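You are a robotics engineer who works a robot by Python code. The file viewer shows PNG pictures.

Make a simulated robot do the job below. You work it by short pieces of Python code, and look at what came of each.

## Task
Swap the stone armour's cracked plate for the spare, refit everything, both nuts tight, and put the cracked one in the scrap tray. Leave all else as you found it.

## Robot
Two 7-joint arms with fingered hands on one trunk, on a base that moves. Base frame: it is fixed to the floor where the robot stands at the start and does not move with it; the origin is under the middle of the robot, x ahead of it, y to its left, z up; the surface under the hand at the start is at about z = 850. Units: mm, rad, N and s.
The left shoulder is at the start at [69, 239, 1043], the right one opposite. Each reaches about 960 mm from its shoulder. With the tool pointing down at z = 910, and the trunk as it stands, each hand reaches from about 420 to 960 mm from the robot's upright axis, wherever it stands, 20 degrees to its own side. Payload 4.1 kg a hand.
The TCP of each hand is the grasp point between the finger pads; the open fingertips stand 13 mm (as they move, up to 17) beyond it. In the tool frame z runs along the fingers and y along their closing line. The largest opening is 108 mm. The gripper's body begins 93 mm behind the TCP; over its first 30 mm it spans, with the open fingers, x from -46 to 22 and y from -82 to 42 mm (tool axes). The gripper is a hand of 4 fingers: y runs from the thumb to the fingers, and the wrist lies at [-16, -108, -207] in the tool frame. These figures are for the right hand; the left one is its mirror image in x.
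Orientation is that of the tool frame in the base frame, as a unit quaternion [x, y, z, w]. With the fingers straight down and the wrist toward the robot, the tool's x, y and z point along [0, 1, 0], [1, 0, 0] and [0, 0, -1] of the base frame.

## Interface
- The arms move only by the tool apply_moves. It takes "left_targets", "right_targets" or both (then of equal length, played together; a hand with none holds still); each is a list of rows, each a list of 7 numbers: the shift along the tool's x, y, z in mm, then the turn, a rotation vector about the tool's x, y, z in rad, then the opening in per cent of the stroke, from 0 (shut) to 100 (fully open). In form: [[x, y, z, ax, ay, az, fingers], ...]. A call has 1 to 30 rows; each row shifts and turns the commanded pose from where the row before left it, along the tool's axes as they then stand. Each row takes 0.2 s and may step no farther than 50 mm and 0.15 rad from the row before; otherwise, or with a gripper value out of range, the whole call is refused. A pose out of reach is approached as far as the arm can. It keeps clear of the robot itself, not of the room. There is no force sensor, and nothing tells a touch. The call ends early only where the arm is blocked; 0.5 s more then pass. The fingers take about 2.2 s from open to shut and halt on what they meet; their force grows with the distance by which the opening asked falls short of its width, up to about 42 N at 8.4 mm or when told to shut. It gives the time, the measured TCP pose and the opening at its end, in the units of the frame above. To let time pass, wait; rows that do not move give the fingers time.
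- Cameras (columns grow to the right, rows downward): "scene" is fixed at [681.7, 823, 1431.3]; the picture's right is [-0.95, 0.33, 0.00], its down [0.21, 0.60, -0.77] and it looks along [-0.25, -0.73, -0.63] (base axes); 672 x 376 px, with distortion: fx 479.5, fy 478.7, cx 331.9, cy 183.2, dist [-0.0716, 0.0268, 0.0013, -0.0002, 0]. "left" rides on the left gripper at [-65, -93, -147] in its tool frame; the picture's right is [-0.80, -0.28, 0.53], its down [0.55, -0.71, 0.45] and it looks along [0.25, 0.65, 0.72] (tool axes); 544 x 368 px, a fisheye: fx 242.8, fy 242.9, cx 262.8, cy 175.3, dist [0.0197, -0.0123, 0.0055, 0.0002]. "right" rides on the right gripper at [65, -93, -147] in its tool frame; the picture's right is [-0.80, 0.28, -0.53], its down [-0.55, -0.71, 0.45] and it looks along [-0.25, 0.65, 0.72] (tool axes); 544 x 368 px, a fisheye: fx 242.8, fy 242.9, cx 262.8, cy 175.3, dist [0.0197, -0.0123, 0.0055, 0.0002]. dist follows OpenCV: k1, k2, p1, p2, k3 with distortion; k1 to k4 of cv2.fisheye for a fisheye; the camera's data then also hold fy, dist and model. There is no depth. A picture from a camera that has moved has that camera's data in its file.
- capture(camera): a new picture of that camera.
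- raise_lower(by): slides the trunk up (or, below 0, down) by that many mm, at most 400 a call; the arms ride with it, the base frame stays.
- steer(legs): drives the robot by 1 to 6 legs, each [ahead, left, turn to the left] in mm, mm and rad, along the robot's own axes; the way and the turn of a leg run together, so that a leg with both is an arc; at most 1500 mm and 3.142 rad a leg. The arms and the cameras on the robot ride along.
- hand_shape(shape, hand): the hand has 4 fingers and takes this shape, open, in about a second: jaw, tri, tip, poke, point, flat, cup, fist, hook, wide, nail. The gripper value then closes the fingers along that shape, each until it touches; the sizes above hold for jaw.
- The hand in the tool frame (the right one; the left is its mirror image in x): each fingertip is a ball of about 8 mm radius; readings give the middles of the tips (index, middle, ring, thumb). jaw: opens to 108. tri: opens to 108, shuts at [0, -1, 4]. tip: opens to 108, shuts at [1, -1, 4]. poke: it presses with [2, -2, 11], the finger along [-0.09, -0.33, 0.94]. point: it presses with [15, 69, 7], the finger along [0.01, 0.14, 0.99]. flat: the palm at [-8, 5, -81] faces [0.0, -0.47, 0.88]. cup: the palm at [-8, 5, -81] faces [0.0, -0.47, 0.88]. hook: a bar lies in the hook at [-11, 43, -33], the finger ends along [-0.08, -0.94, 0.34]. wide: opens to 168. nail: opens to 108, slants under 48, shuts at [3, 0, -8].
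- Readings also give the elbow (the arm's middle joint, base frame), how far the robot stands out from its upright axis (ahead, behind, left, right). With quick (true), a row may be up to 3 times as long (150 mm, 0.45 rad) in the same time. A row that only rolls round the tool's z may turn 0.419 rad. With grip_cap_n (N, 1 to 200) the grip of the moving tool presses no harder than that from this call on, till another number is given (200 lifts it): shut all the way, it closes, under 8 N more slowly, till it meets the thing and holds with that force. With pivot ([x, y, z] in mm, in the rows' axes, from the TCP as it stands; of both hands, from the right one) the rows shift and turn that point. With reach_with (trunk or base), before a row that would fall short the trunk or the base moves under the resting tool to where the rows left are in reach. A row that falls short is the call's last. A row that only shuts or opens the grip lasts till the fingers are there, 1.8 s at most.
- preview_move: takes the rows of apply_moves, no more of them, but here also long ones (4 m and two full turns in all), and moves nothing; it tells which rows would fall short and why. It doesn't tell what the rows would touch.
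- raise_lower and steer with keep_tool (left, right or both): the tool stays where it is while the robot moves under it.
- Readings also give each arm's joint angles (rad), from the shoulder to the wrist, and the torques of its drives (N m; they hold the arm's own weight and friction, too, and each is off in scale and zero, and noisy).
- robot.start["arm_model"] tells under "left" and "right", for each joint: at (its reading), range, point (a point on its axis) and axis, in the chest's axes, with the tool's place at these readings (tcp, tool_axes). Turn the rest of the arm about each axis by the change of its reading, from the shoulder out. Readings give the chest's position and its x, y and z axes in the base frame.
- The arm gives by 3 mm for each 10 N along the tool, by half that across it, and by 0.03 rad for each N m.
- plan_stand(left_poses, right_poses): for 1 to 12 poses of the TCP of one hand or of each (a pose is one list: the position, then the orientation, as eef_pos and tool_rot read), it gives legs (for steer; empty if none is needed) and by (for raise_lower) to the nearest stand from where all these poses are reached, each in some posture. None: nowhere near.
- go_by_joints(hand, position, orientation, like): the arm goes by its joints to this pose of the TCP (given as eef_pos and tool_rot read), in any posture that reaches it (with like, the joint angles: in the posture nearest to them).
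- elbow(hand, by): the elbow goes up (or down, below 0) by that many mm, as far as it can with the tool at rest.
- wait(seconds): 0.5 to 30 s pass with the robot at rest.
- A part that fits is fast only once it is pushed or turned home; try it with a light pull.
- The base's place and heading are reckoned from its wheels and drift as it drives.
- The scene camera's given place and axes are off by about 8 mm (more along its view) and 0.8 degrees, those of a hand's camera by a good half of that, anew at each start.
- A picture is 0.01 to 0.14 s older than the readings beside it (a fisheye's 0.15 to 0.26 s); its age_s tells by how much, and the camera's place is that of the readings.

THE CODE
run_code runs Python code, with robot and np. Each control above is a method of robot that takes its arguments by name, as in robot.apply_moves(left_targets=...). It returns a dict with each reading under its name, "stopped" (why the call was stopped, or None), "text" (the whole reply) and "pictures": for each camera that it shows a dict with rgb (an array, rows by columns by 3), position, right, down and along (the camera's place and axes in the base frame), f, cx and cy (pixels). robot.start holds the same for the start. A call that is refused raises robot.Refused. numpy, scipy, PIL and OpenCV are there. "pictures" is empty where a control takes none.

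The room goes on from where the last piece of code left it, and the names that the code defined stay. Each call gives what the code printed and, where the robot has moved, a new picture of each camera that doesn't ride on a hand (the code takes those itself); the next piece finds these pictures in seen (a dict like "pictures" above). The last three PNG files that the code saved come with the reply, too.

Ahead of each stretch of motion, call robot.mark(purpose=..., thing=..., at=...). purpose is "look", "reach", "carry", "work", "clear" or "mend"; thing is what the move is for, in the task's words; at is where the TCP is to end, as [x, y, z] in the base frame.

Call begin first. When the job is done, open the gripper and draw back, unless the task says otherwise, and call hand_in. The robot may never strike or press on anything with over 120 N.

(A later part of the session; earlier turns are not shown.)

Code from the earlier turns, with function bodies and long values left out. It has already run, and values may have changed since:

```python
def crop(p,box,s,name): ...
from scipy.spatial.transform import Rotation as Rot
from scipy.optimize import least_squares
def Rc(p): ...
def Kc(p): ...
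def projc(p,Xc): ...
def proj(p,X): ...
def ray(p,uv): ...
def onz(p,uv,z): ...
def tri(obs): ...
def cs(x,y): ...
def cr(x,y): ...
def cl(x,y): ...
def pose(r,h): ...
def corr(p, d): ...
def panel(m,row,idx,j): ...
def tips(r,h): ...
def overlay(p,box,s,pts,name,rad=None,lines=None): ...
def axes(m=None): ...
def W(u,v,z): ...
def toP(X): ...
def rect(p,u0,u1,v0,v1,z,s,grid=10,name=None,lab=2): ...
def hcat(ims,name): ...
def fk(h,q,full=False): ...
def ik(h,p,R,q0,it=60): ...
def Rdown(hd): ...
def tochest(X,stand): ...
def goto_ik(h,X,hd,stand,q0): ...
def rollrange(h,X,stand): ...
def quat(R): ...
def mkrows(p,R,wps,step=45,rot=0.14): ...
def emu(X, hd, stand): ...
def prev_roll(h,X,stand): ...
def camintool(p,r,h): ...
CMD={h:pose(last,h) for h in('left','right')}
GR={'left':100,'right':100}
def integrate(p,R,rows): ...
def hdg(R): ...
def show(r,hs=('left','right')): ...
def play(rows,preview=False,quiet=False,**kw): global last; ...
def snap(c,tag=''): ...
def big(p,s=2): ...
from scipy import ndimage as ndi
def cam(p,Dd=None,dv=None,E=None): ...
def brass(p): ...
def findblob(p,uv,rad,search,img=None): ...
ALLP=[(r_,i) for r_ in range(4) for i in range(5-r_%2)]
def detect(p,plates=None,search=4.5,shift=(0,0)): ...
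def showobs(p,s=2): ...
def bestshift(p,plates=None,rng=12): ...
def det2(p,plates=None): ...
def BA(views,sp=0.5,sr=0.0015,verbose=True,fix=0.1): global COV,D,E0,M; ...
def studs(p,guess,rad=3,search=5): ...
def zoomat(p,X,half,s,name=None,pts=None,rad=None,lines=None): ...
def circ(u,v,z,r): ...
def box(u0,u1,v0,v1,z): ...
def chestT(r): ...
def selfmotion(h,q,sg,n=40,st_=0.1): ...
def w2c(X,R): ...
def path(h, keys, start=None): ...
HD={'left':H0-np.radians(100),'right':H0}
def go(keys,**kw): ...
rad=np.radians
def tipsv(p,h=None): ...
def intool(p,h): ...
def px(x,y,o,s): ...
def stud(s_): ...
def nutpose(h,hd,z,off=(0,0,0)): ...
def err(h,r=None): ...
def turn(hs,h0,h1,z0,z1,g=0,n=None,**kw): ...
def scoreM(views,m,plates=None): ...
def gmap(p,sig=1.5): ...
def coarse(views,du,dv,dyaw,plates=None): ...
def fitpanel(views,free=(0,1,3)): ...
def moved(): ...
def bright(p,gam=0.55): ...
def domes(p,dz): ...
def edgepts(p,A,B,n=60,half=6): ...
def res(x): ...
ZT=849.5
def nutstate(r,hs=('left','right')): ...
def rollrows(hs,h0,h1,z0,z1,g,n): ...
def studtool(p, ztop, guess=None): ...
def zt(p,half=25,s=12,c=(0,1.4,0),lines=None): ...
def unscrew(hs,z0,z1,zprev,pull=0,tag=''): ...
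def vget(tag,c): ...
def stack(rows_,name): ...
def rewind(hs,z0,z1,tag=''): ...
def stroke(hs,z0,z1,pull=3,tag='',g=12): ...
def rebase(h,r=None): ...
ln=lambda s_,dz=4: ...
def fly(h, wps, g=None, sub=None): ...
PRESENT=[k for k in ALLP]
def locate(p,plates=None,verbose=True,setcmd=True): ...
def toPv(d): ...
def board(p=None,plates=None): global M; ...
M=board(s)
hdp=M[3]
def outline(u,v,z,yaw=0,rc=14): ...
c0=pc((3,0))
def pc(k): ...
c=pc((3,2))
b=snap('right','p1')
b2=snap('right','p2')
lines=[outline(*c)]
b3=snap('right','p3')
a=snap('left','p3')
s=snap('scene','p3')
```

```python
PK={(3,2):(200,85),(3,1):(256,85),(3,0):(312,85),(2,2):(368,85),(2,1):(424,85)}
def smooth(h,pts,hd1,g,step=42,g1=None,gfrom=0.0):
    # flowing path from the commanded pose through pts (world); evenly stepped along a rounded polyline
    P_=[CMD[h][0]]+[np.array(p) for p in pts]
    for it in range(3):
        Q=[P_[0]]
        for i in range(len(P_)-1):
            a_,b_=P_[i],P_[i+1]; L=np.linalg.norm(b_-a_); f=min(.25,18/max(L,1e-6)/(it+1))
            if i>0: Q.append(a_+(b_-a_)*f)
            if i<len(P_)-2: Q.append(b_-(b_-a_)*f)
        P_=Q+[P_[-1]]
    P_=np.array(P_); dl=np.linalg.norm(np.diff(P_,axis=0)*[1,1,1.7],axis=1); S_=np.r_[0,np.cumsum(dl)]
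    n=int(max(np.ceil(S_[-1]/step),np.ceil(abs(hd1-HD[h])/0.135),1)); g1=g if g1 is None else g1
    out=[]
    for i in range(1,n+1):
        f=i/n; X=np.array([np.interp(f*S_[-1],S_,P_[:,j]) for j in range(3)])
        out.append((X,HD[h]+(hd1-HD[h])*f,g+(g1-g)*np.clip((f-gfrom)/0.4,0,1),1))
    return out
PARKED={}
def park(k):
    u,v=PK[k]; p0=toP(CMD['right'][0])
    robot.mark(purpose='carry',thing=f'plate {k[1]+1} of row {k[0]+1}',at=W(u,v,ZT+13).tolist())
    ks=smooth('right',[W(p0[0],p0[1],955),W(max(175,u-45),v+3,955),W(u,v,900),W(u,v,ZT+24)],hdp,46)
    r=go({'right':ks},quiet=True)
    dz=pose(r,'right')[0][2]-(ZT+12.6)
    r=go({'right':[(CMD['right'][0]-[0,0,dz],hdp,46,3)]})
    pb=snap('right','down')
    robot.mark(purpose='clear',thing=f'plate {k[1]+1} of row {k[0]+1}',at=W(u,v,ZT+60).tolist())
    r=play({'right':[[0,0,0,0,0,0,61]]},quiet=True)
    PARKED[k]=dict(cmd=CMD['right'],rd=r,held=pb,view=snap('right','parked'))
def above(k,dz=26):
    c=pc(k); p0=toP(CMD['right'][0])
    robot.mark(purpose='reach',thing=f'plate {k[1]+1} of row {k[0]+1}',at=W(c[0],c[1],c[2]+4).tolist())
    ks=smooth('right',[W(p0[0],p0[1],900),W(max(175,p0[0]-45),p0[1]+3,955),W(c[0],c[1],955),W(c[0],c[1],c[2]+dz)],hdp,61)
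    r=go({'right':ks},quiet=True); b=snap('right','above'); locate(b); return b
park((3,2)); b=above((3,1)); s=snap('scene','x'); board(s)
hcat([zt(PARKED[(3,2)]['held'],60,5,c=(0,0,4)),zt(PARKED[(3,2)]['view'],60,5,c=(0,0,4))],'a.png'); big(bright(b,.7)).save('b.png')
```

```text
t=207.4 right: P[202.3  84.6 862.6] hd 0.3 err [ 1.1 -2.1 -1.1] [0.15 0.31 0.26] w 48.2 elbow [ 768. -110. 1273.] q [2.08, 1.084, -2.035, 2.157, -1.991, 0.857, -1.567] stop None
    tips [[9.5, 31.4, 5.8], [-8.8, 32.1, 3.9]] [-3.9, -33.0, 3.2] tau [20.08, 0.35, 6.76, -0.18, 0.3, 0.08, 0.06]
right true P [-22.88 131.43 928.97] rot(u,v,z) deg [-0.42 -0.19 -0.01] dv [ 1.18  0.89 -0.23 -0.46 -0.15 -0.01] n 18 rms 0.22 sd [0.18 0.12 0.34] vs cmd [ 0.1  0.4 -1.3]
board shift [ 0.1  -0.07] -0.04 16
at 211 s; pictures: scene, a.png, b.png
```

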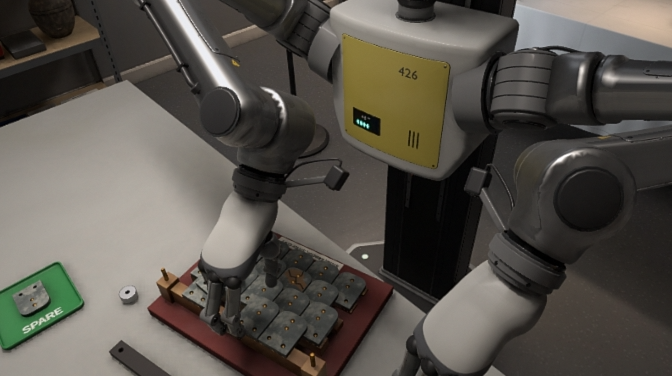

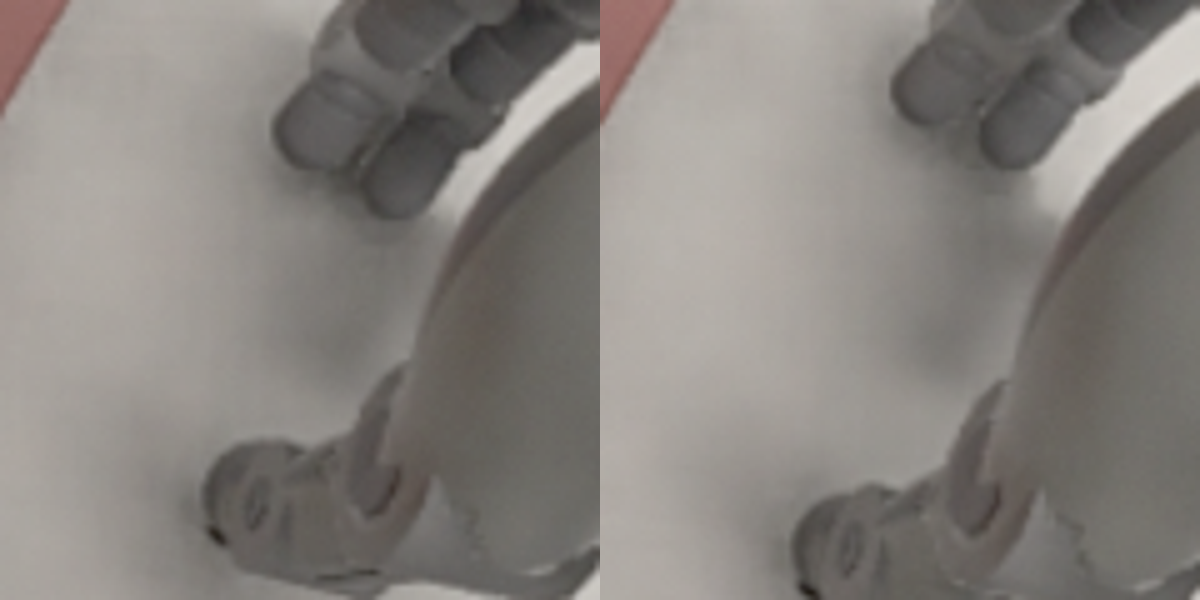

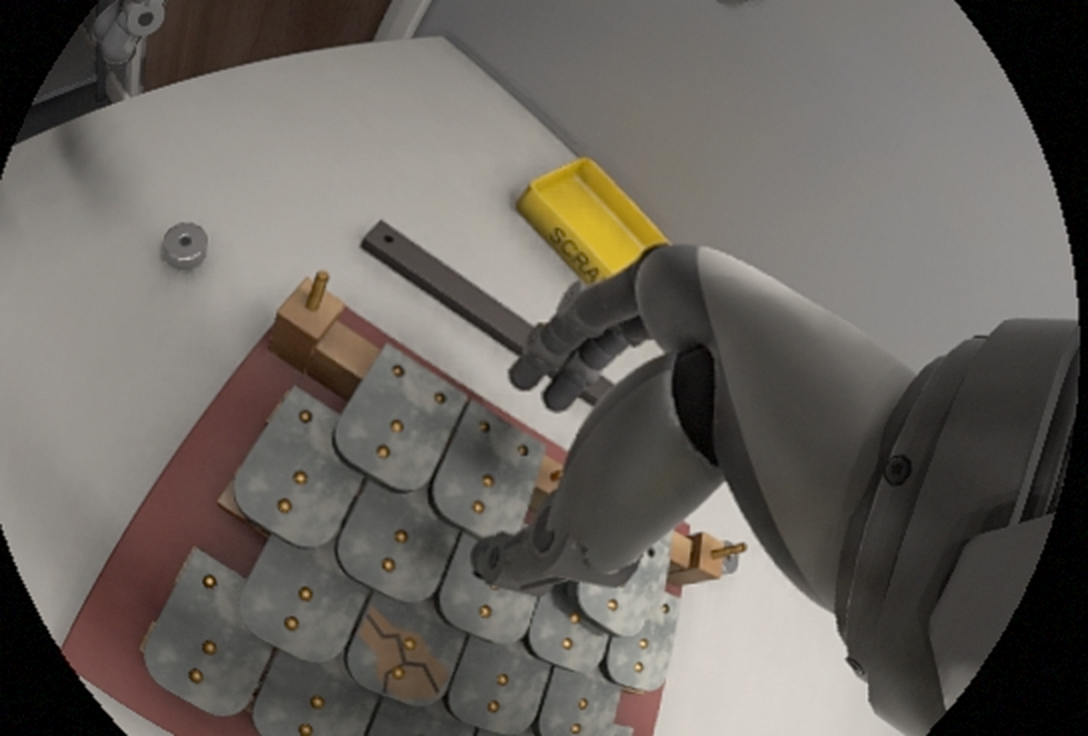

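```python
a=snap('left','drop'); locate(a,[k for k in PRESENT if k!=(3,3)])
hcat([zoomat(bright(a),W(60,125,910),40,9),zoomat(bright(b),W(60,125,910),40,9)],'a.png')
zoomat(bright(s),W(60,125,910),50,8,'b.png')
big(bright(PARKED[(3,2)]['view'],.7)).save('c.png')
```

```text
left true P [-271.96  132.81  973.09] rot(u,v,z) deg [-0.16 -0.17  0.04] dv [ 1.41  1.06 -1.51  0.09  0.07 -0.16] n 26 rms 0.13 sd [0.37 0.24 0.6 ] vs cmd [-1.5 -1.7 -1.1]
at 211 s; pictures: a.png, b.png, c.png
```

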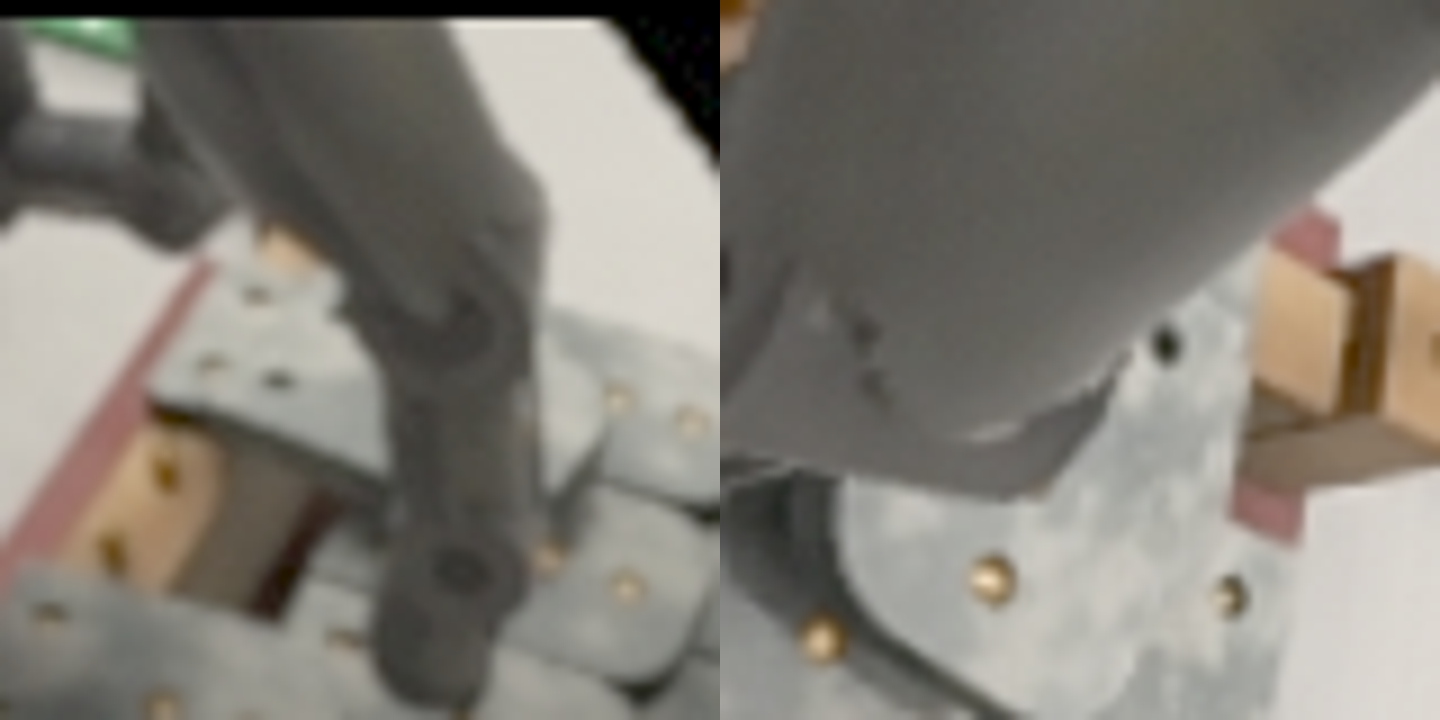

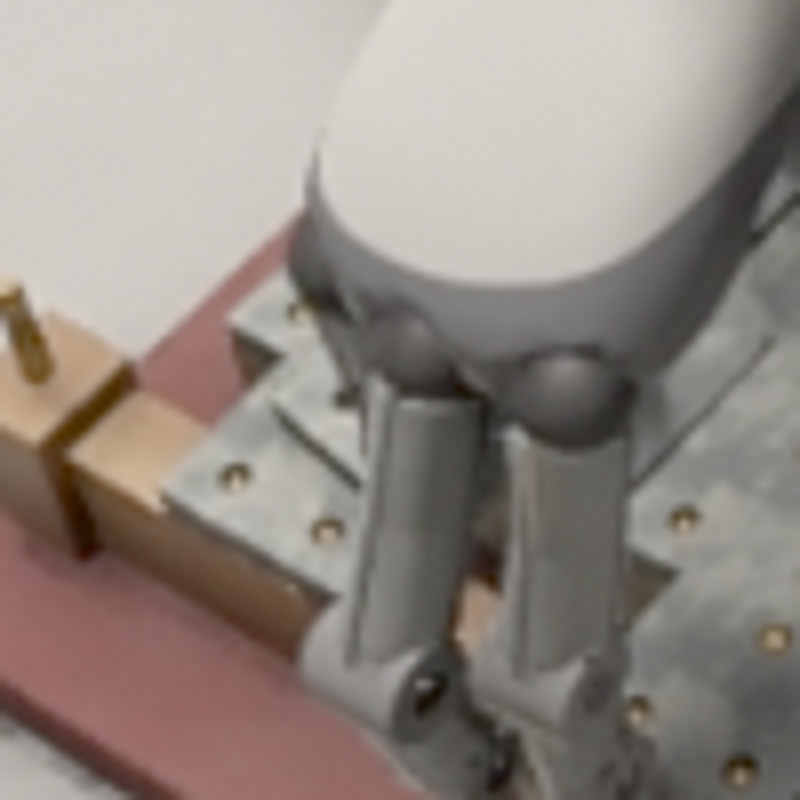

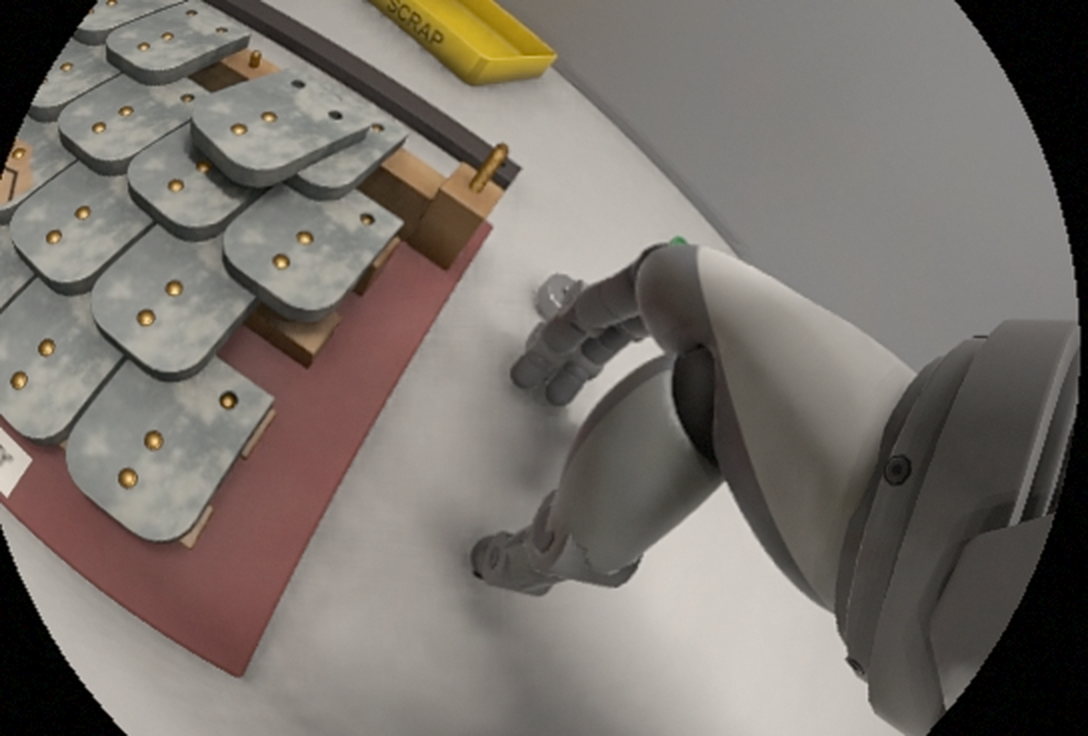

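```python
robot.mark(purpose='mend',thing='dropped plate',at=W(60,115,930).tolist())
a_tri=a; b_tri=b
r=robot.hand_shape(shape='nail',hand='right'); last=r; GR['right']=100; print(r['right_fingertips'],r['right_width'])
r=play({'right':[[0,0,0,0,0,0,56]]})
a=snap('left','nail56'); b=snap('right','nail56'); s=snap('scene','nail56')
t0=pose(r,'right')[0]
T=tips(r,'right')[[0,3]]
hcat([zoomat(bright(a_tri,.6),t0+[0,0,10],45,7),zoomat(bright(a,.6),t0+[0,0,10],45,7,pts=T,rad=8)],'a.png')
hcat([zoomat(bright(s,.6),t0+[0,0,10],45,7,pts=T,rad=8),zt(b,63,5,c=(0,0,4))],'b.png')
```

```text
[[-0.3, 57.5, 3.6], [-10.1, -3.6, -45.9], [-26.6, -7.6, -60.0], [-6.3, -60.3, 1.8]] 103.7
t=213.8 right: P[-23.  130.2 929.2] hd 0.3 err [-1.1 -0.7  0.2] [0.56 0.1  0.27] w 63.0 elbow [ 696.   76. 1312.] q [2.225, 0.559, -1.873, 1.74, -1.62, 0.958, -1.56] stop None
    tips [[-0.2, 36.2, -0.7], [-9.3, -4.3, -52.4]] [-2.3, -36.1, -1.9] tau [23.47, 7.71, 6.65, -2.06, 0.29, 0.11, 0.09]
at 214 s; pictures: scene, a.png, b.png
```

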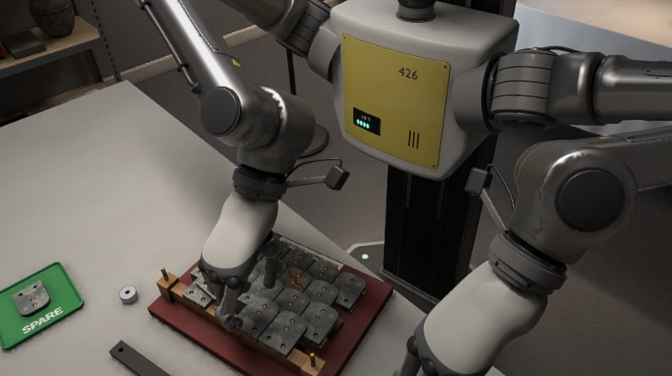

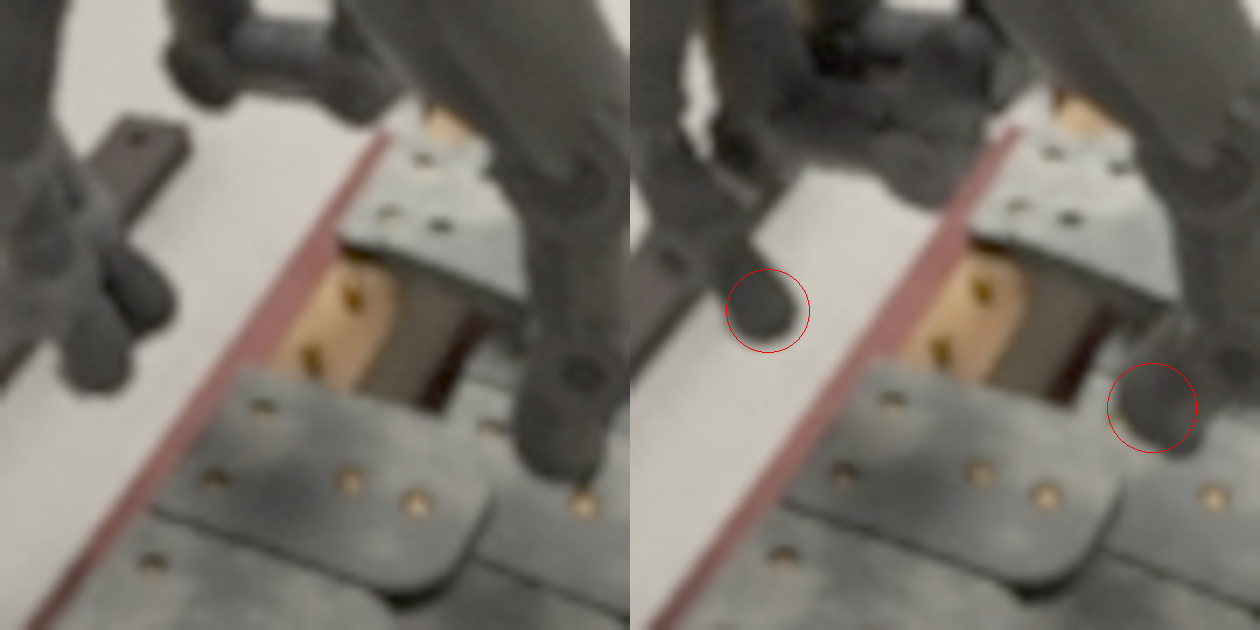

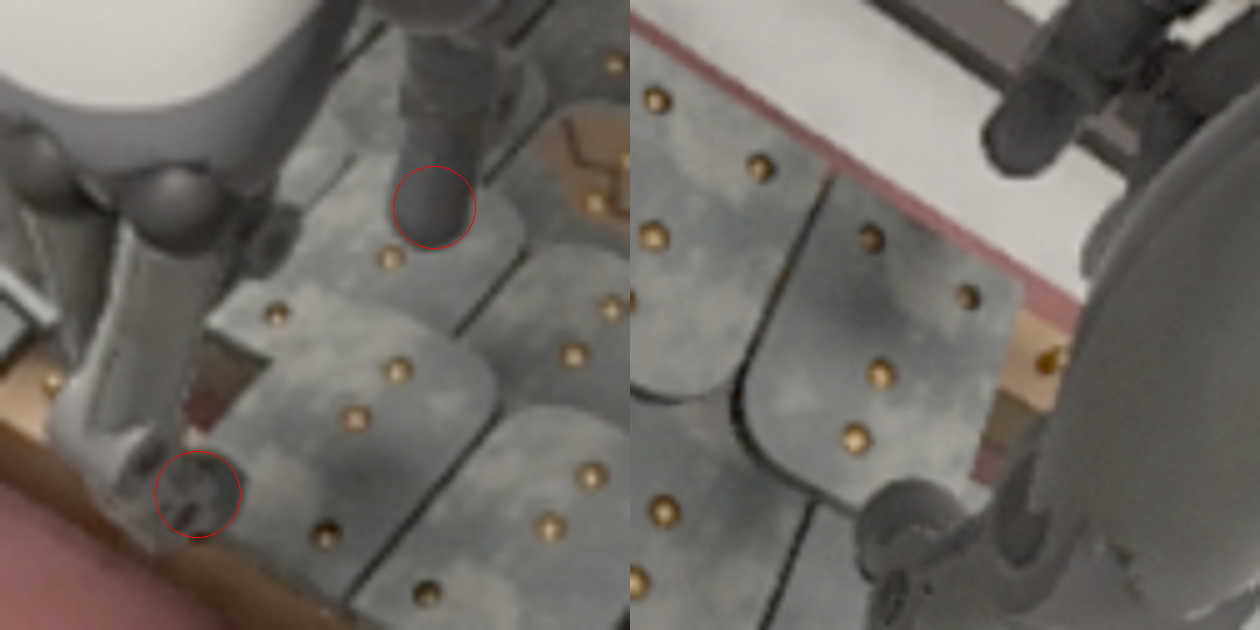

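```python
c=pc((3,2))
def truetips(p):
    t,R=p['tool']; return (t+np.array(p['rd'][p['cam']+'_fingertips'])@R.T)[[0,1,3]]
ims=[]
for tag in('p2','p3'):
    pl,pr,ps=vget(tag,'left'),vget(tag,'right'),vget(tag,'scene')
    locate(pl,[k for k in ALLP if k!=(3,2)],setcmd=False,verbose=False)
    T=truetips(pr); print(toP(T))
    ims.append([zoomat(bright(pl,.5),T[2],18,11,pts=T,rad=8),zoomat(bright(pl,.5),T[2],18,11),zoomat(bright(pl,.5),T[0],18,11,pts=T,rad=8),zoomat(bright(ps,.5),T[2],18,11,pts=T,rad=8)])
stack(ims,'a.png')
# thumb seen from the right hand's camera on the left hand, same shape
p=vget('bar7','right'); pl=vget('bar7','left'); T=truetips(pl)
hcat([zoomat(bright(p,.6),T.mean(0),40,9,pts=T,rad=8),zoomat(bright(p,.6),T.mean(0),40,9)],'b.png')
```

```text
[[ 13.34 164.65 903.46]
 [ 32.64 165.34 903.59]
 [ 25.95  95.41 906.05]]
[[ 13.39 162.92 917.06]
 [ 31.69 162.64 916.61]
 [ 27.04  94.12 916.98]]
at 214 s; pictures: a.png, b.png
```

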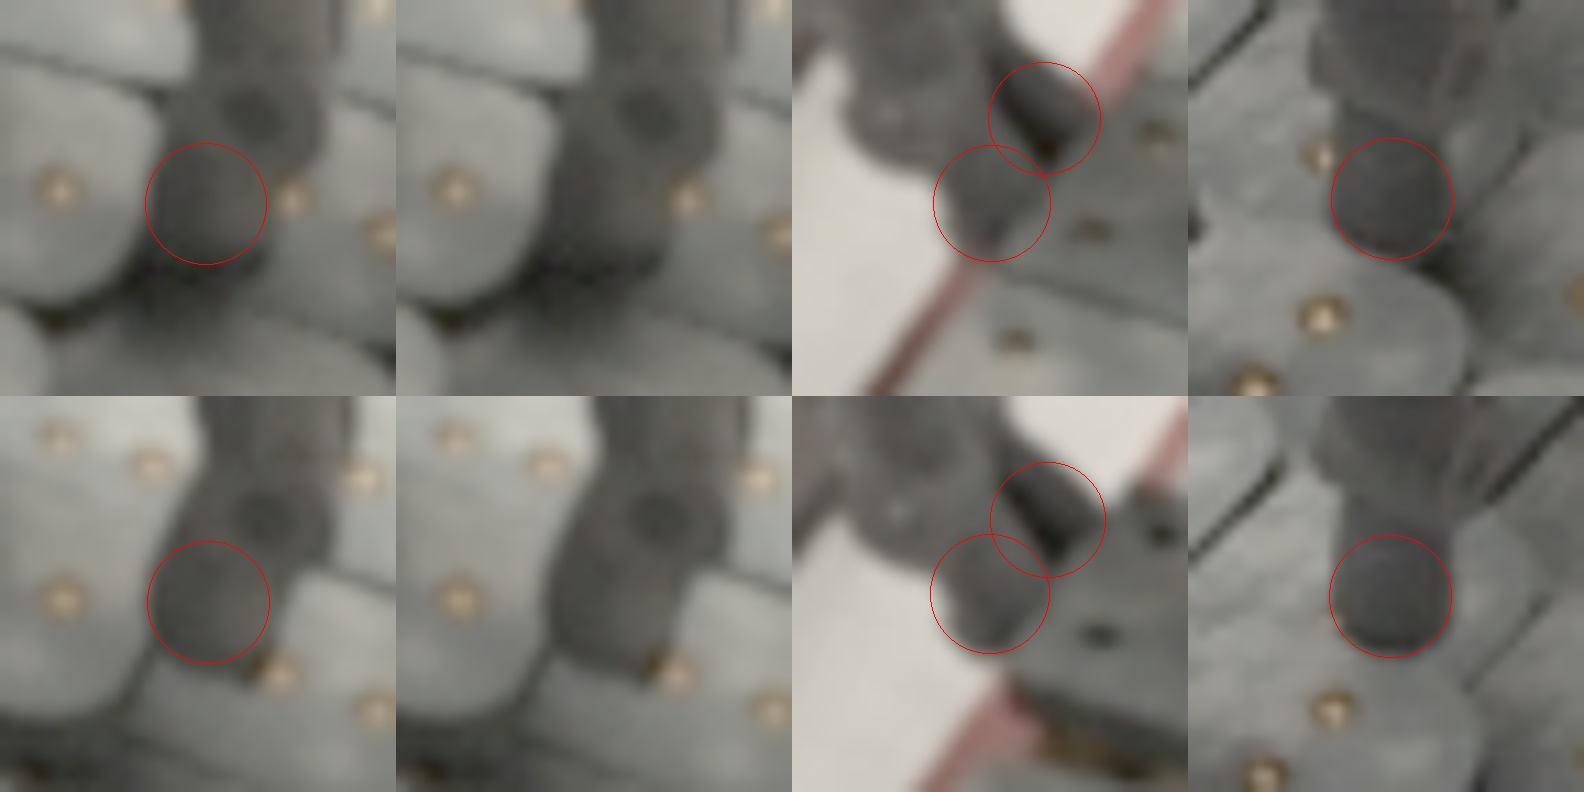

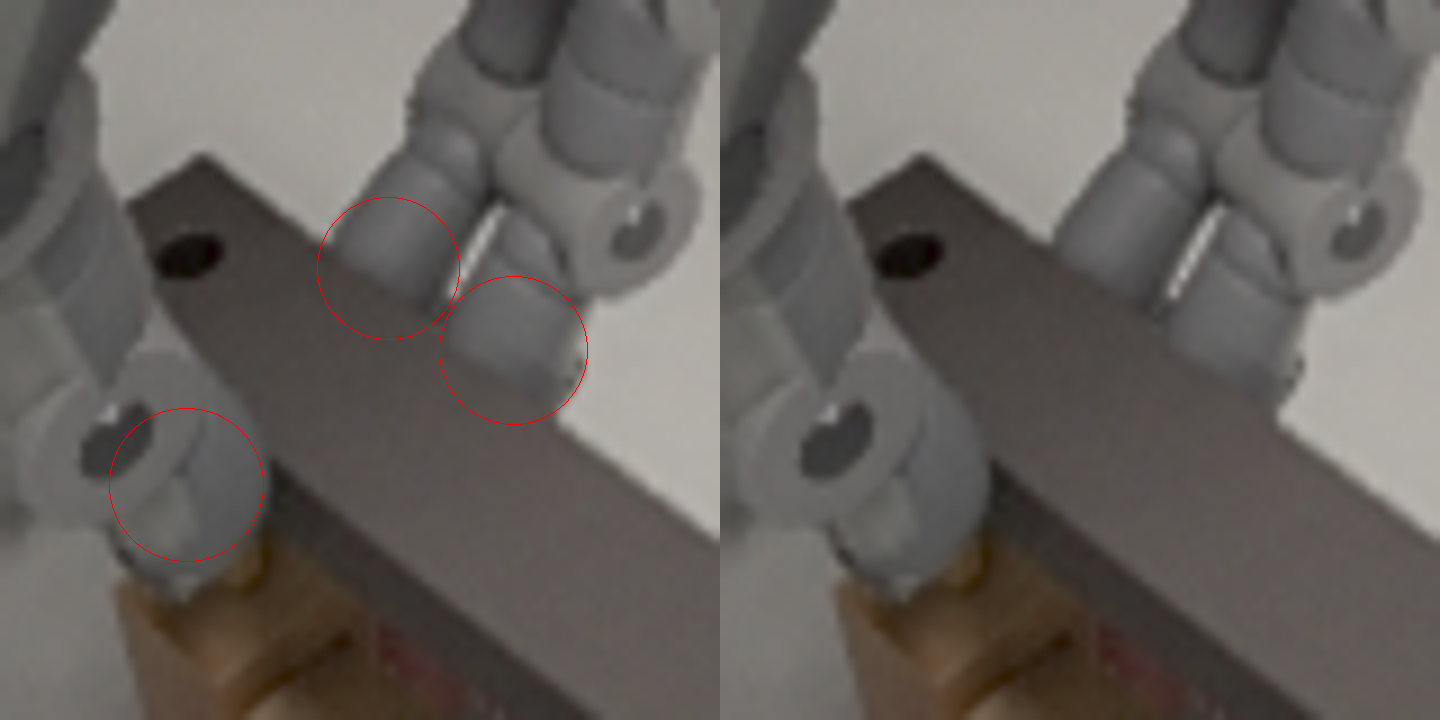

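```python
hcat([zt(vget(t,'right'),45,6,c=(10,0,4)) for t in('bar6','bar7')]+[zt(vget(t,'right'),45,6,c=(10,0,4)) for t in('bar2',)],'a.png')
def edgeprof(p,x,z):
    q=intool(p,p['cam']); ys=np.arange(-22,22,.05); uv=proj(q,np.c_[np.full_like(ys,x),ys,np.full_like(ys,z)]); g=ndi.map_coordinates(p['rgb'].astype(float).mean(2),[uv[:,1],uv[:,0]],order=3); d=np.gradient(g)
    i=np.argmax(d*(ys>5)); j=np.argmax(d*((ys<-7)&(ys>-14))); return ys[j].round(2),ys[i].round(2)
for t in('bar2','bar3','bar4','bar6','bar7'):
    p=vget(t,'right'); print(t,p['rd']['time'],[edgeprof(p,x_,0.3) for x_ in(25,45,70)])
for t in('bar6','bar7'):
    p=vget(t,'left'); print(t,p['rd']['time'],[edgeprof(p,-x_,0.3) for x_ in(25,45,70)])
FEAT=np.array([[0,-17.1,0],[0,-4.15,0],[-11,19.0,0],[11,19.0,0]])
pv=PARKED[(3,2)]['view']; locate(pv,[k for k in PRESENT if k!=(3,3)],setcmd=False)
pts=np.array([(239,129),(269,117),(298,84),(335,115)])/2-.25
print(toP(onz(cam(pv),pts,911.8)))
```

```text
bar2 181.5 [(np.float64(-10.65), np.float64(10.95)), (np.float64(-10.7), np.float64(11.15)), (np.float64(-10.65), np.float64(11.3))]
bar3 182.6 [(np.float64(-10.9), np.float64(10.6)), (np.float64(-10.85), np.float64(10.8)), (np.float64(-10.85), np.float64(10.9))]
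bar4 183.9 [(np.float64(-11.6), np.float64(9.9)), (np.float64(-11.95), np.float64(9.3)), (np.float64(-13.0), np.float64(8.2))]
bar6 191.0 [(np.float64(-10.3), np.float64(11.25)), (np.float64(-10.35), np.float64(11.35)), (np.float64(-10.45), np.float64(11.45))]
bar7 192.9 [(np.float64(-10.65), np.float64(10.9)), (np.float64(-10.75), np.float64(10.75)), (np.float64(-10.65), np.float64(11.15))]
bar6 191.0 [(np.float64(-11.45), np.float64(10.4)), (np.float64(-11.2), np.float64(10.6)), (np.float64(-11.0), np.float64(10.7))]
bar7 192.9 [(np.float64(-12.0), np.float64(9.3)), (np.float64(-12.3), np.float64(9.6)), (np.float64(-12.15), np.float64(9.6))]
right true P [201.52  84.9  862.57] rot(u,v,z) deg [-0.09  0.22  0.07] dv [-0.34  0.54  0.37  0.12 -0.05 -0.19] n 14 rms 0.36 sd [0.1  0.21 0.46] vs cmd [224.4 -46.5 -66.4]
[[ 51.87  97.36 911.8 ]
 [ 54.26 110.13 911.8 ]
 [ 47.2  134.76 911.8 ]
 [ 68.92 130.91 911.8 ]]
at 214 s; pictures: a.png
```

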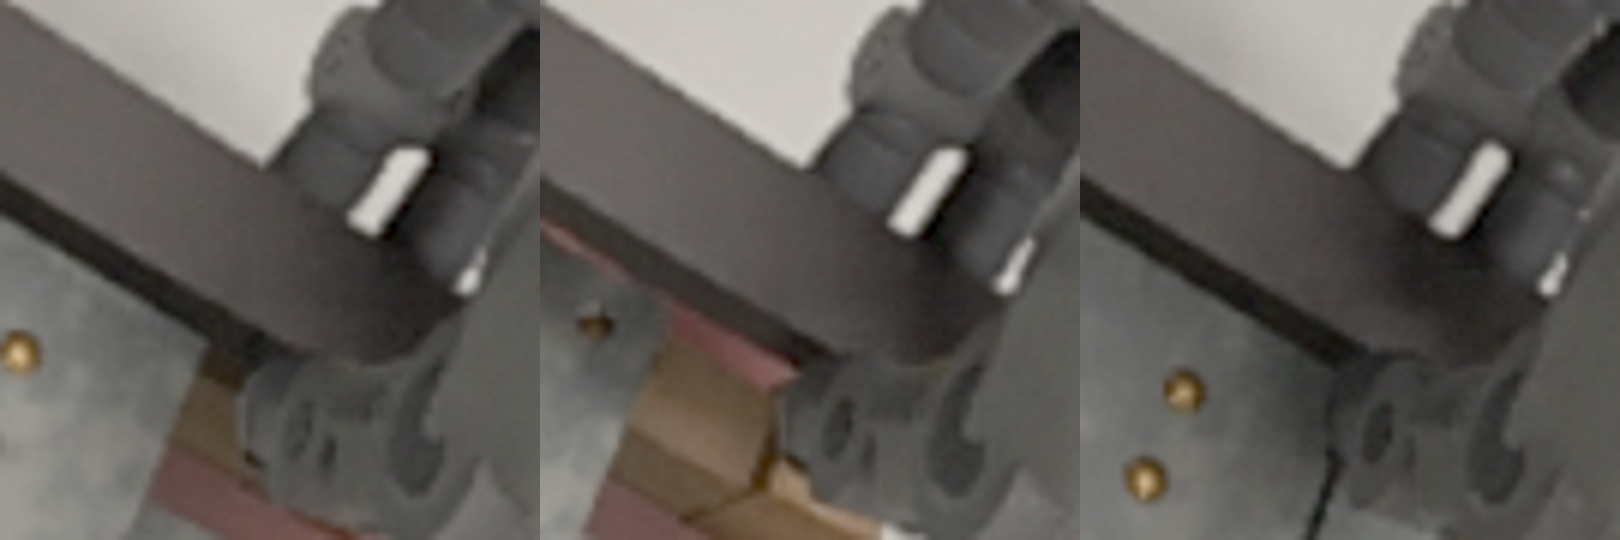

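```python
def prevpts(h,pts,hd,label=''):
    p,R=CMD[h]; wps=[]
    for a_ in np.linspace(HD[h],hd,5)[1:]: wps.append((p+[0,0,25],Rdown(a_),56))
    rows=mkrows(p,R,wps,1000,1); n0=len(rows); pp,RR=integrate(p,R,rows)
    idx=[]
    for X in pts:
        rr=mkrows(pp,RR,[(W(*X),Rdown(hd),56)],150,1); rows+=rr; pp,RR=integrate(pp,RR,rr); idx.append(len(rows))
    t=robot.preview_move(**{h+'_targets':rows})['text'].split('\n')[0]; print(label,n0,idx,t[:260])
rev=hdp-np.pi
prevpts('right',[(55,114,915),(69,131,915),(-69,131,905),(-92,93,905),(-46,93,897),(-23,55,890),(-23,55,950)],rev,'slots')
prevpts('right',[(100,250,870),(50,250,870),(0,250,870),(-50,250,870),(-100,250,870)],rev,'bar')
prevpts('right',[(200,60,870),(300,60,870),(400,60,870)],rev,'side')
prevpts('right',[(200,200,950),(320,268,866)],hdp-rad(194),'spare')
prevpts('right',[(200,200,950),(320,268,866)],hdp-rad(284),'spare rev')
prevpts('right',[(20,200,950),(20,375,880)],hdp-rad(90),'scrap -90')
prevpts('right',[(20,200,950),(20,375,880)],hdp-rad(45),'scrap -45')
prevpts('right',[(20,200,950),(20,375,880)],hdp-rad(0),'scrap 0')
```

```text
slots 4 [5, 6, 7, 8, 9, 10, 11] every row is in reach
bar 4 [6, 7, 8, 9, 10] right hand would fall short: row 6, 7, 8, 9, 10 (row 6: joint 3, 6 at its end (1 is at the shoulder); short by 48.0 mm and 0.0 rad; no clear posture reaches the last pose from here; it does with the base 200.0 mm ahead and 0.0 to the left; with reach_with the 
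side 4 [6, 7, 8] every row is in reach
spare 4 [6, 8] right hand would fall short: row 8 (row 8: joint 3, 6 at its end (1 is at the shoulder); short by 72.0 mm and 0.0 rad; no clear posture reaches the last pose from here; it does with the base 100.0 mm ahead and 0.0 to the left; it does with the tool turned by [
spare rev 8 [10, 12] every row is in reach
scrap -90 4 [5, 7] right hand would fall short: row 7 (row 7: joint 4 at its end (1 is at the shoulder); short by 90.0 mm and 0.0 rad; no clear posture reaches the last pose from here; it does with the base 200.0 mm ahead and 0.0 to the left; with reach_with the robot looks for 
scrap -45 4 [5, 7] every row is in reach
scrap 0 4 [5, 7] every row is in reach
at 214 s; pictures: scene
```

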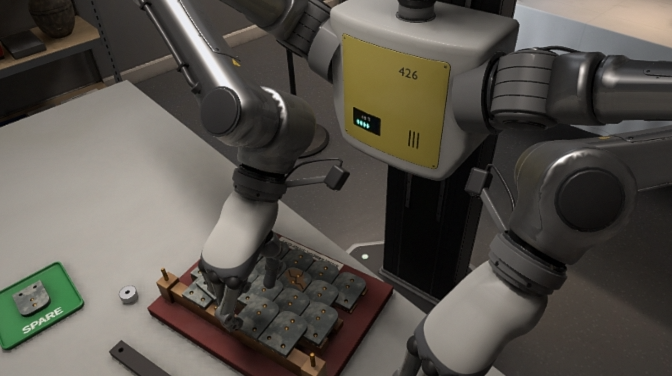

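```python
def Rp(hd,pitch=0.0): return Rdown(hd)@Rot.from_euler('x',pitch).as_matrix()
PIT={'left':0.0,'right':0.0}
def mv(keys,**kw):
    # keys[h]: list of (pos, heading, pitch, grip, nrows)
    rows={}
    for h,ks in keys.items():
        p,R=CMD[h]; hd,pt,g=HD[h],PIT[h],GR[h]; out=[]
        for (p1,h1,pt1,g1,n) in ks:
            p0=p.copy()
            for i in range(1,n+1):
                f=i/n; pi=p0+(np.array(p1)-p0)*f; Ri=Rp(hd+(h1-hd)*f,pt+(pt1-pt)*f)
                out.append([*map(float,R.T@(pi-p)),*map(float,Rot.from_matrix(R.T@Ri).as_rotvec()),float(g+(g1-g)*f)]); p,R=pi,Ri
            hd,pt,g=h1,pt1,g1
        rows[h]=out
    r=play(rows,**kw)
    if not kw.get('preview'):
        for h,ks in keys.items(): HD[h]=ks[-1][1]; PIT[h]=ks[-1][2]
    return r
def flow(h,pts,hd1,pt1,g,g1=None,step=42,rot=0.135,gfrom=0.0,nmin=1):
    P_=[CMD[h][0]]+[np.array(p) for p in pts]
    for it in range(3):
        Q=[P_[0]]
        for i in range(len(P_)-1):
            a_,b_=P_[i],P_[i+1]; L=np.linalg.norm(b_-a_); f=min(.25,16/max(L,1e-6)/(it+1))
            if i>0: Q.append(a_+(b_-a_)*f)
            if i<len(P_)-2: Q.append(b_-(b_-a_)*f)
        P_=Q+[P_[-1]]
    P_=np.array(P_); dl=np.linalg.norm(np.diff(P_,axis=0)*[1,1,1.7],axis=1); S_=np.r_[0,np.cumsum(dl)]
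    n=int(max(np.ceil(S_[-1]/step),np.ceil(abs(hd1-HD[h])/rot),nmin)); g1=g if g1 is None else g1
    return [(np.array([np.interp(i/n*S_[-1],S_,P_[:,j]) for j in range(3)]),HD[h]+(hd1-HD[h])*i/n,PIT[h]+(pt1-PIT[h])*i/n,g+(g1-g)*np.clip((i/n-gfrom)/0.4,0,1),1) for i in range(1,n+1)]
def graspP(c,yaw,dzt,dzf,shift=0.0):
    # reversed pinch: thumb behind the plate, fingers in front; dz: ball centres over the plate's top; shift: toward the front
    hd=M[3]+yaw-np.pi; pt=np.arcsin((dzt-dzf-1.2)/68.5); R=Rp(hd,pt)
    mid=W(c[0],c[1],c[2]+(dzt+dzf)/2)+Rdown(hd)[:,1]*shift
    return mid-R@np.array([-1.0,0,3.6]),hd,pt
def locate(p,plates=None,verbose=True,setcmd=True):
    h=p['cam']; p['dv']=np.zeros(6); plates=plates or PRESENT
    det2(p,plates)
    for it in range(2):
        K=list(p['obs']); X=np.array([panel(M,*k) for k in K]); uv=np.array(list(p['obs'].values()))
        if len(K)<6: print('too few rivets',len(K)); p['dv']=None; return None
        f=lambda dv: np.r_[((proj(cam(p,None,dv),X)-uv)/0.2).ravel(),dv/np.array([2,2,2,.006,.006,.006])]
        s_=least_squares(f,p['dv'],x_scale=[1,1,1,.005,.005,.005],loss='soft_l1',f_scale=1.5); p['dv']=s_.x
        if it==0: detect(p,plates,2.5)
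    t,R=pose(p['rd'],h); t=t+s_.x[:3]; R=Rot.from_rotvec(s_.x[3:]).as_matrix()@R; p['tool']=(t,R)
    if verbose:
        sd=np.sqrt(np.diag(np.linalg.inv(s_.jac.T@s_.jac)))
        print(h,'true P',toP(t).round(1),'rot err',np.degrees(toPv(Rot.from_matrix(R@Rp(HD[h],PIT[h]).T).as_rotvec())).round(2),'dv',(s_.x*[1,1,1,57.3,57.3,57.3]).round(1),'n',len(K),'rms %.2f'%(np.sqrt(np.mean(s_.fun[:-6]**2))*.2),'sd',sd[:3].round(2),'vs cmd',toPv(t-CMD[h][0]).round(1))
    if setcmd: CMD[h]=(t,R)
    return t,R
PRESENT=[k for k in ALLP if k not in((3,2),(3,3))]
cD=np.array([55.0,114.2,911.8]); yD=rad(-10.3)
X,hdx,ptx=graspP(cD,yD,2.7,-3)
robot.mark(purpose='mend',thing='dropped plate',at=X.tolist())
r=robot.hand_shape(shape='tri',hand='right'); last=r; GR['right']=100
ks=flow('right',[W(-10,128,955),W(45,117,958),X+[0,0,24]],hdx,ptx,100,64,rot=0.27)
t=mv({'right':ks},preview=True)
if 'every row' in t:
    r=mv({'right':ks},quick=True)
    b=snap('right','d0'); locate(b); s=snap('scene','d0'); board(s)
    big(bright(b,.7)).save('a.png')
```

```text
every row is in reach
t=217.8 right: P[ 57.6 115.  940.2] hd -190.3 err [ 2.  -0.5  1. ] [ 0.37  0.01 -0.  ] w 68.0 elbow [ 730.   93. 1258.] q [2.089, 0.52, -2.175, 1.271, -0.297, 1.538, 0.691] stop None
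    tips [[9.1, 42.0, 4.1], [-9.2, 41.6, 4.5]] [-4.1, -41.6, 2.2] tau [27.7, 7.88, 6.09, -2.38, 1.43, 0.78, 0.03]
right true P [ 56.8 113.8 939.8] rot err [-0.07  0.37  1.09] dv [-1.4 -0.1 -0.4 -0.1  0.3  1.1] n 10 rms 0.08 sd [0.21 0.24 0.42] vs cmd [0.9 0.  0.6]
board shift [ 0.01 -0.1 ] -0.06 22
at 218 s; pictures: scene, a.png
```

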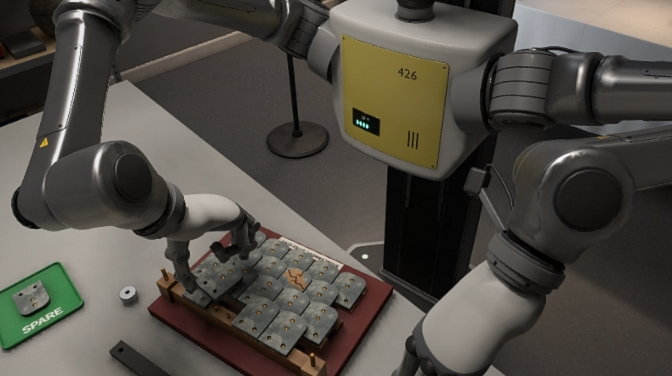

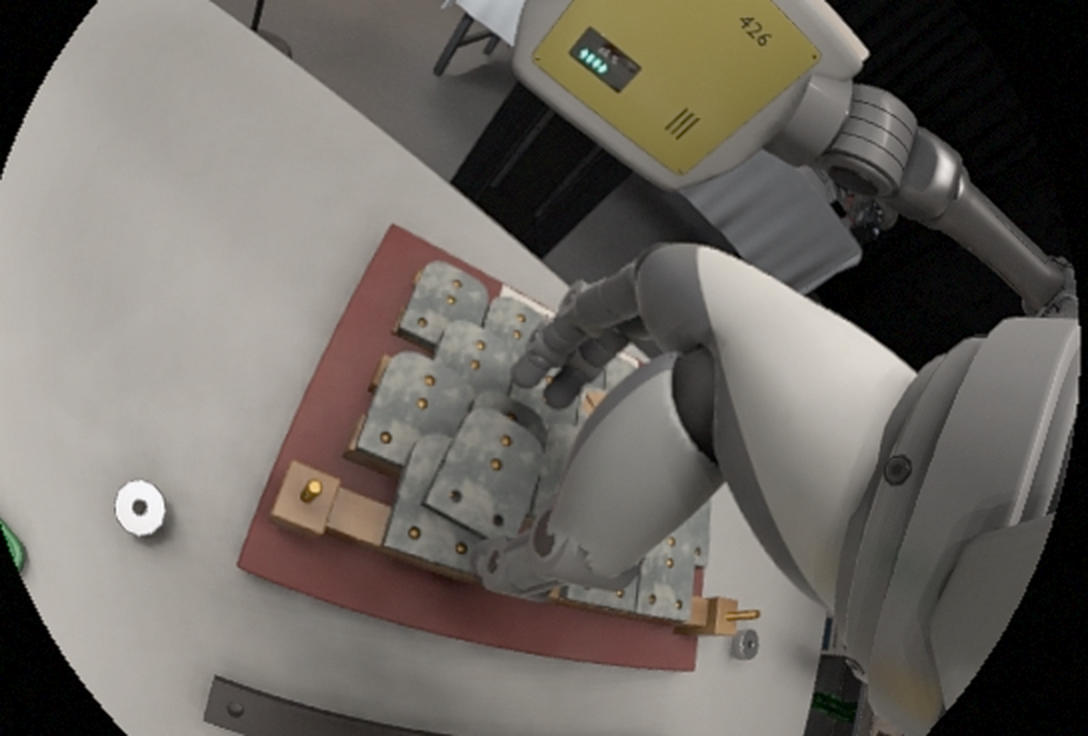

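```python
def darkblob(p,uv,r_,search):
    g=p['rgb'].astype(float).mean(2); x,y=uv; m=int(search+2*r_+4); xi,yi=int(round(x)),int(round(y))
    if xi<m or yi<m or xi>=g.shape[1]-m or yi>=g.shape[0]-m: return None
    sub=g[yi-m:yi+m+1,xi-m:xi+m+1]; yy,xx=np.mgrid[-m:m+1,-m:m+1]; xx=xx+xi; yy=yy+yi
    dog=ndi.gaussian_filter(sub,r_*1.6)-ndi.gaussian_filter(sub,r_*.6); dog[np.hypot(xx-x,yy-y)>search]=-1e9
    k=np.unravel_index(dog.argmax(),dog.shape); cx,cy=xx[k],yy[k]
    for i in range(4):
        d=np.hypot(xx-cx,yy-cy); ring=(d>r_*1.25+.8)&(d<r_*1.25+2.5); bg=np.median(sub[ring]); amp=bg-np.percentile(sub[d<r_],25)
        if amp<0.16*bg or np.percentile(sub[ring],12)<bg-0.6*amp: return None
        w=np.clip(bg-sub-0.2*amp,0,0.5*amp)*(d<r_*1.25+.8)
        if w.sum()<=0: return None
        cx,cy=(w*xx).sum()/w.sum(),(w*yy).sum()/w.sum()
    return np.array([cx,cy]) if np.hypot(cx-x,cy-y)<=search else None
def plateX(x,F=FEAT):
    U,V=axes(); Bm=np.c_[U,V,[0,0,1]]; R=Rot.from_euler('xyz',[x[4],x[5],x[3]]).as_matrix()
    return W(x[0],x[1],x[2])+(F@R.T)@Bm.T
def platefit(views,x0,sd=(5,5,2,.1,.04,.04),search=4.0,name=None,verbose=True):
    x=np.array(list(x0)+[0]*(6-len(x0)),float); x0=x.copy()
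    for it in range(2):
        ob=[]
        for p in views:
            q=cam(p); br=brass(p)
            for j,X in enumerate(plateX(x)):
                sc_=q['f']/np.linalg.norm(X-q['position']); uv=proj(q,X)[0]; se=(search if it==0 else 2.0)*sc_
                f=findblob(p,uv,2.3*sc_,se,br) if j<2 else darkblob(p,uv,2.7*sc_,se)
                if f is not None: ob.append((q,j,f,p))
        if len(ob)<2: print('plate not seen'); return None
        f=lambda x: np.r_[np.concatenate([(proj(q,plateX(x)[j])[0]-uv)/(.2 if p['cam']=='right' else .25) for q,j,uv,p in ob]),(x-x0)/np.array(sd)]
        s_=least_squares(f,x,x_scale=[1,1,1,.02,.02,.02],loss='soft_l1',f_scale=1.5); x=s_.x
    sd_=np.sqrt(np.diag(np.linalg.inv(s_.jac.T@s_.jac))); k=np.array([1,1,1,57.3,57.3,57.3])
    if verbose: print('plate',(x*k).round(2),'sd',(sd_*k).round(2),[(p['cam'][0],j) for q,j,uv,p in ob],'rms %.2f'%(np.sqrt(np.mean(s_.fun[:-6]**2))*.2))
    if name:
        ol=toP(outline(0,0,0)); ims=[]
        for p in views:
            half=int(44*p['f']/np.linalg.norm(W(*x[:3])-cam(p)['position']))
            ims.append(zoomat(bright(p,.65),W(*x[:3]),half,max(2,240//half),pts=plateX(x),rad=2.8,lines=[plateX(x,ol)]))
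        hcat(ims,name)
    return x
a=snap('left','d0'); locate(a,setcmd=False)
xD=platefit([b,s,a],[*cD,yD],name='a.png')
```

```text
left true P [-272.1  132.3  973.4] rot err [-0.02 -0.25  0.07] dv [ 0.4  0.8 -0.9  0.1 -0.1 -0.1] n 24 rms 0.15 sd [0.41 0.25 0.63] vs cmd [-0.2 -0.5  0.3]
plate [ 55.   113.6  912.1   -9.64   0.67  -0.82] sd [0.1  0.09 0.15 0.31 0.48 0.94] [('r', 0), ('r', 1), ('r', 2), ('r', 3), ('s', 0), ('s', 1), ('s', 2), ('s', 3), ('l', 0), ('l', 1), ('l', 2), ('l', 3)] rms 0.14
at 218 s; pictures: a.png
```

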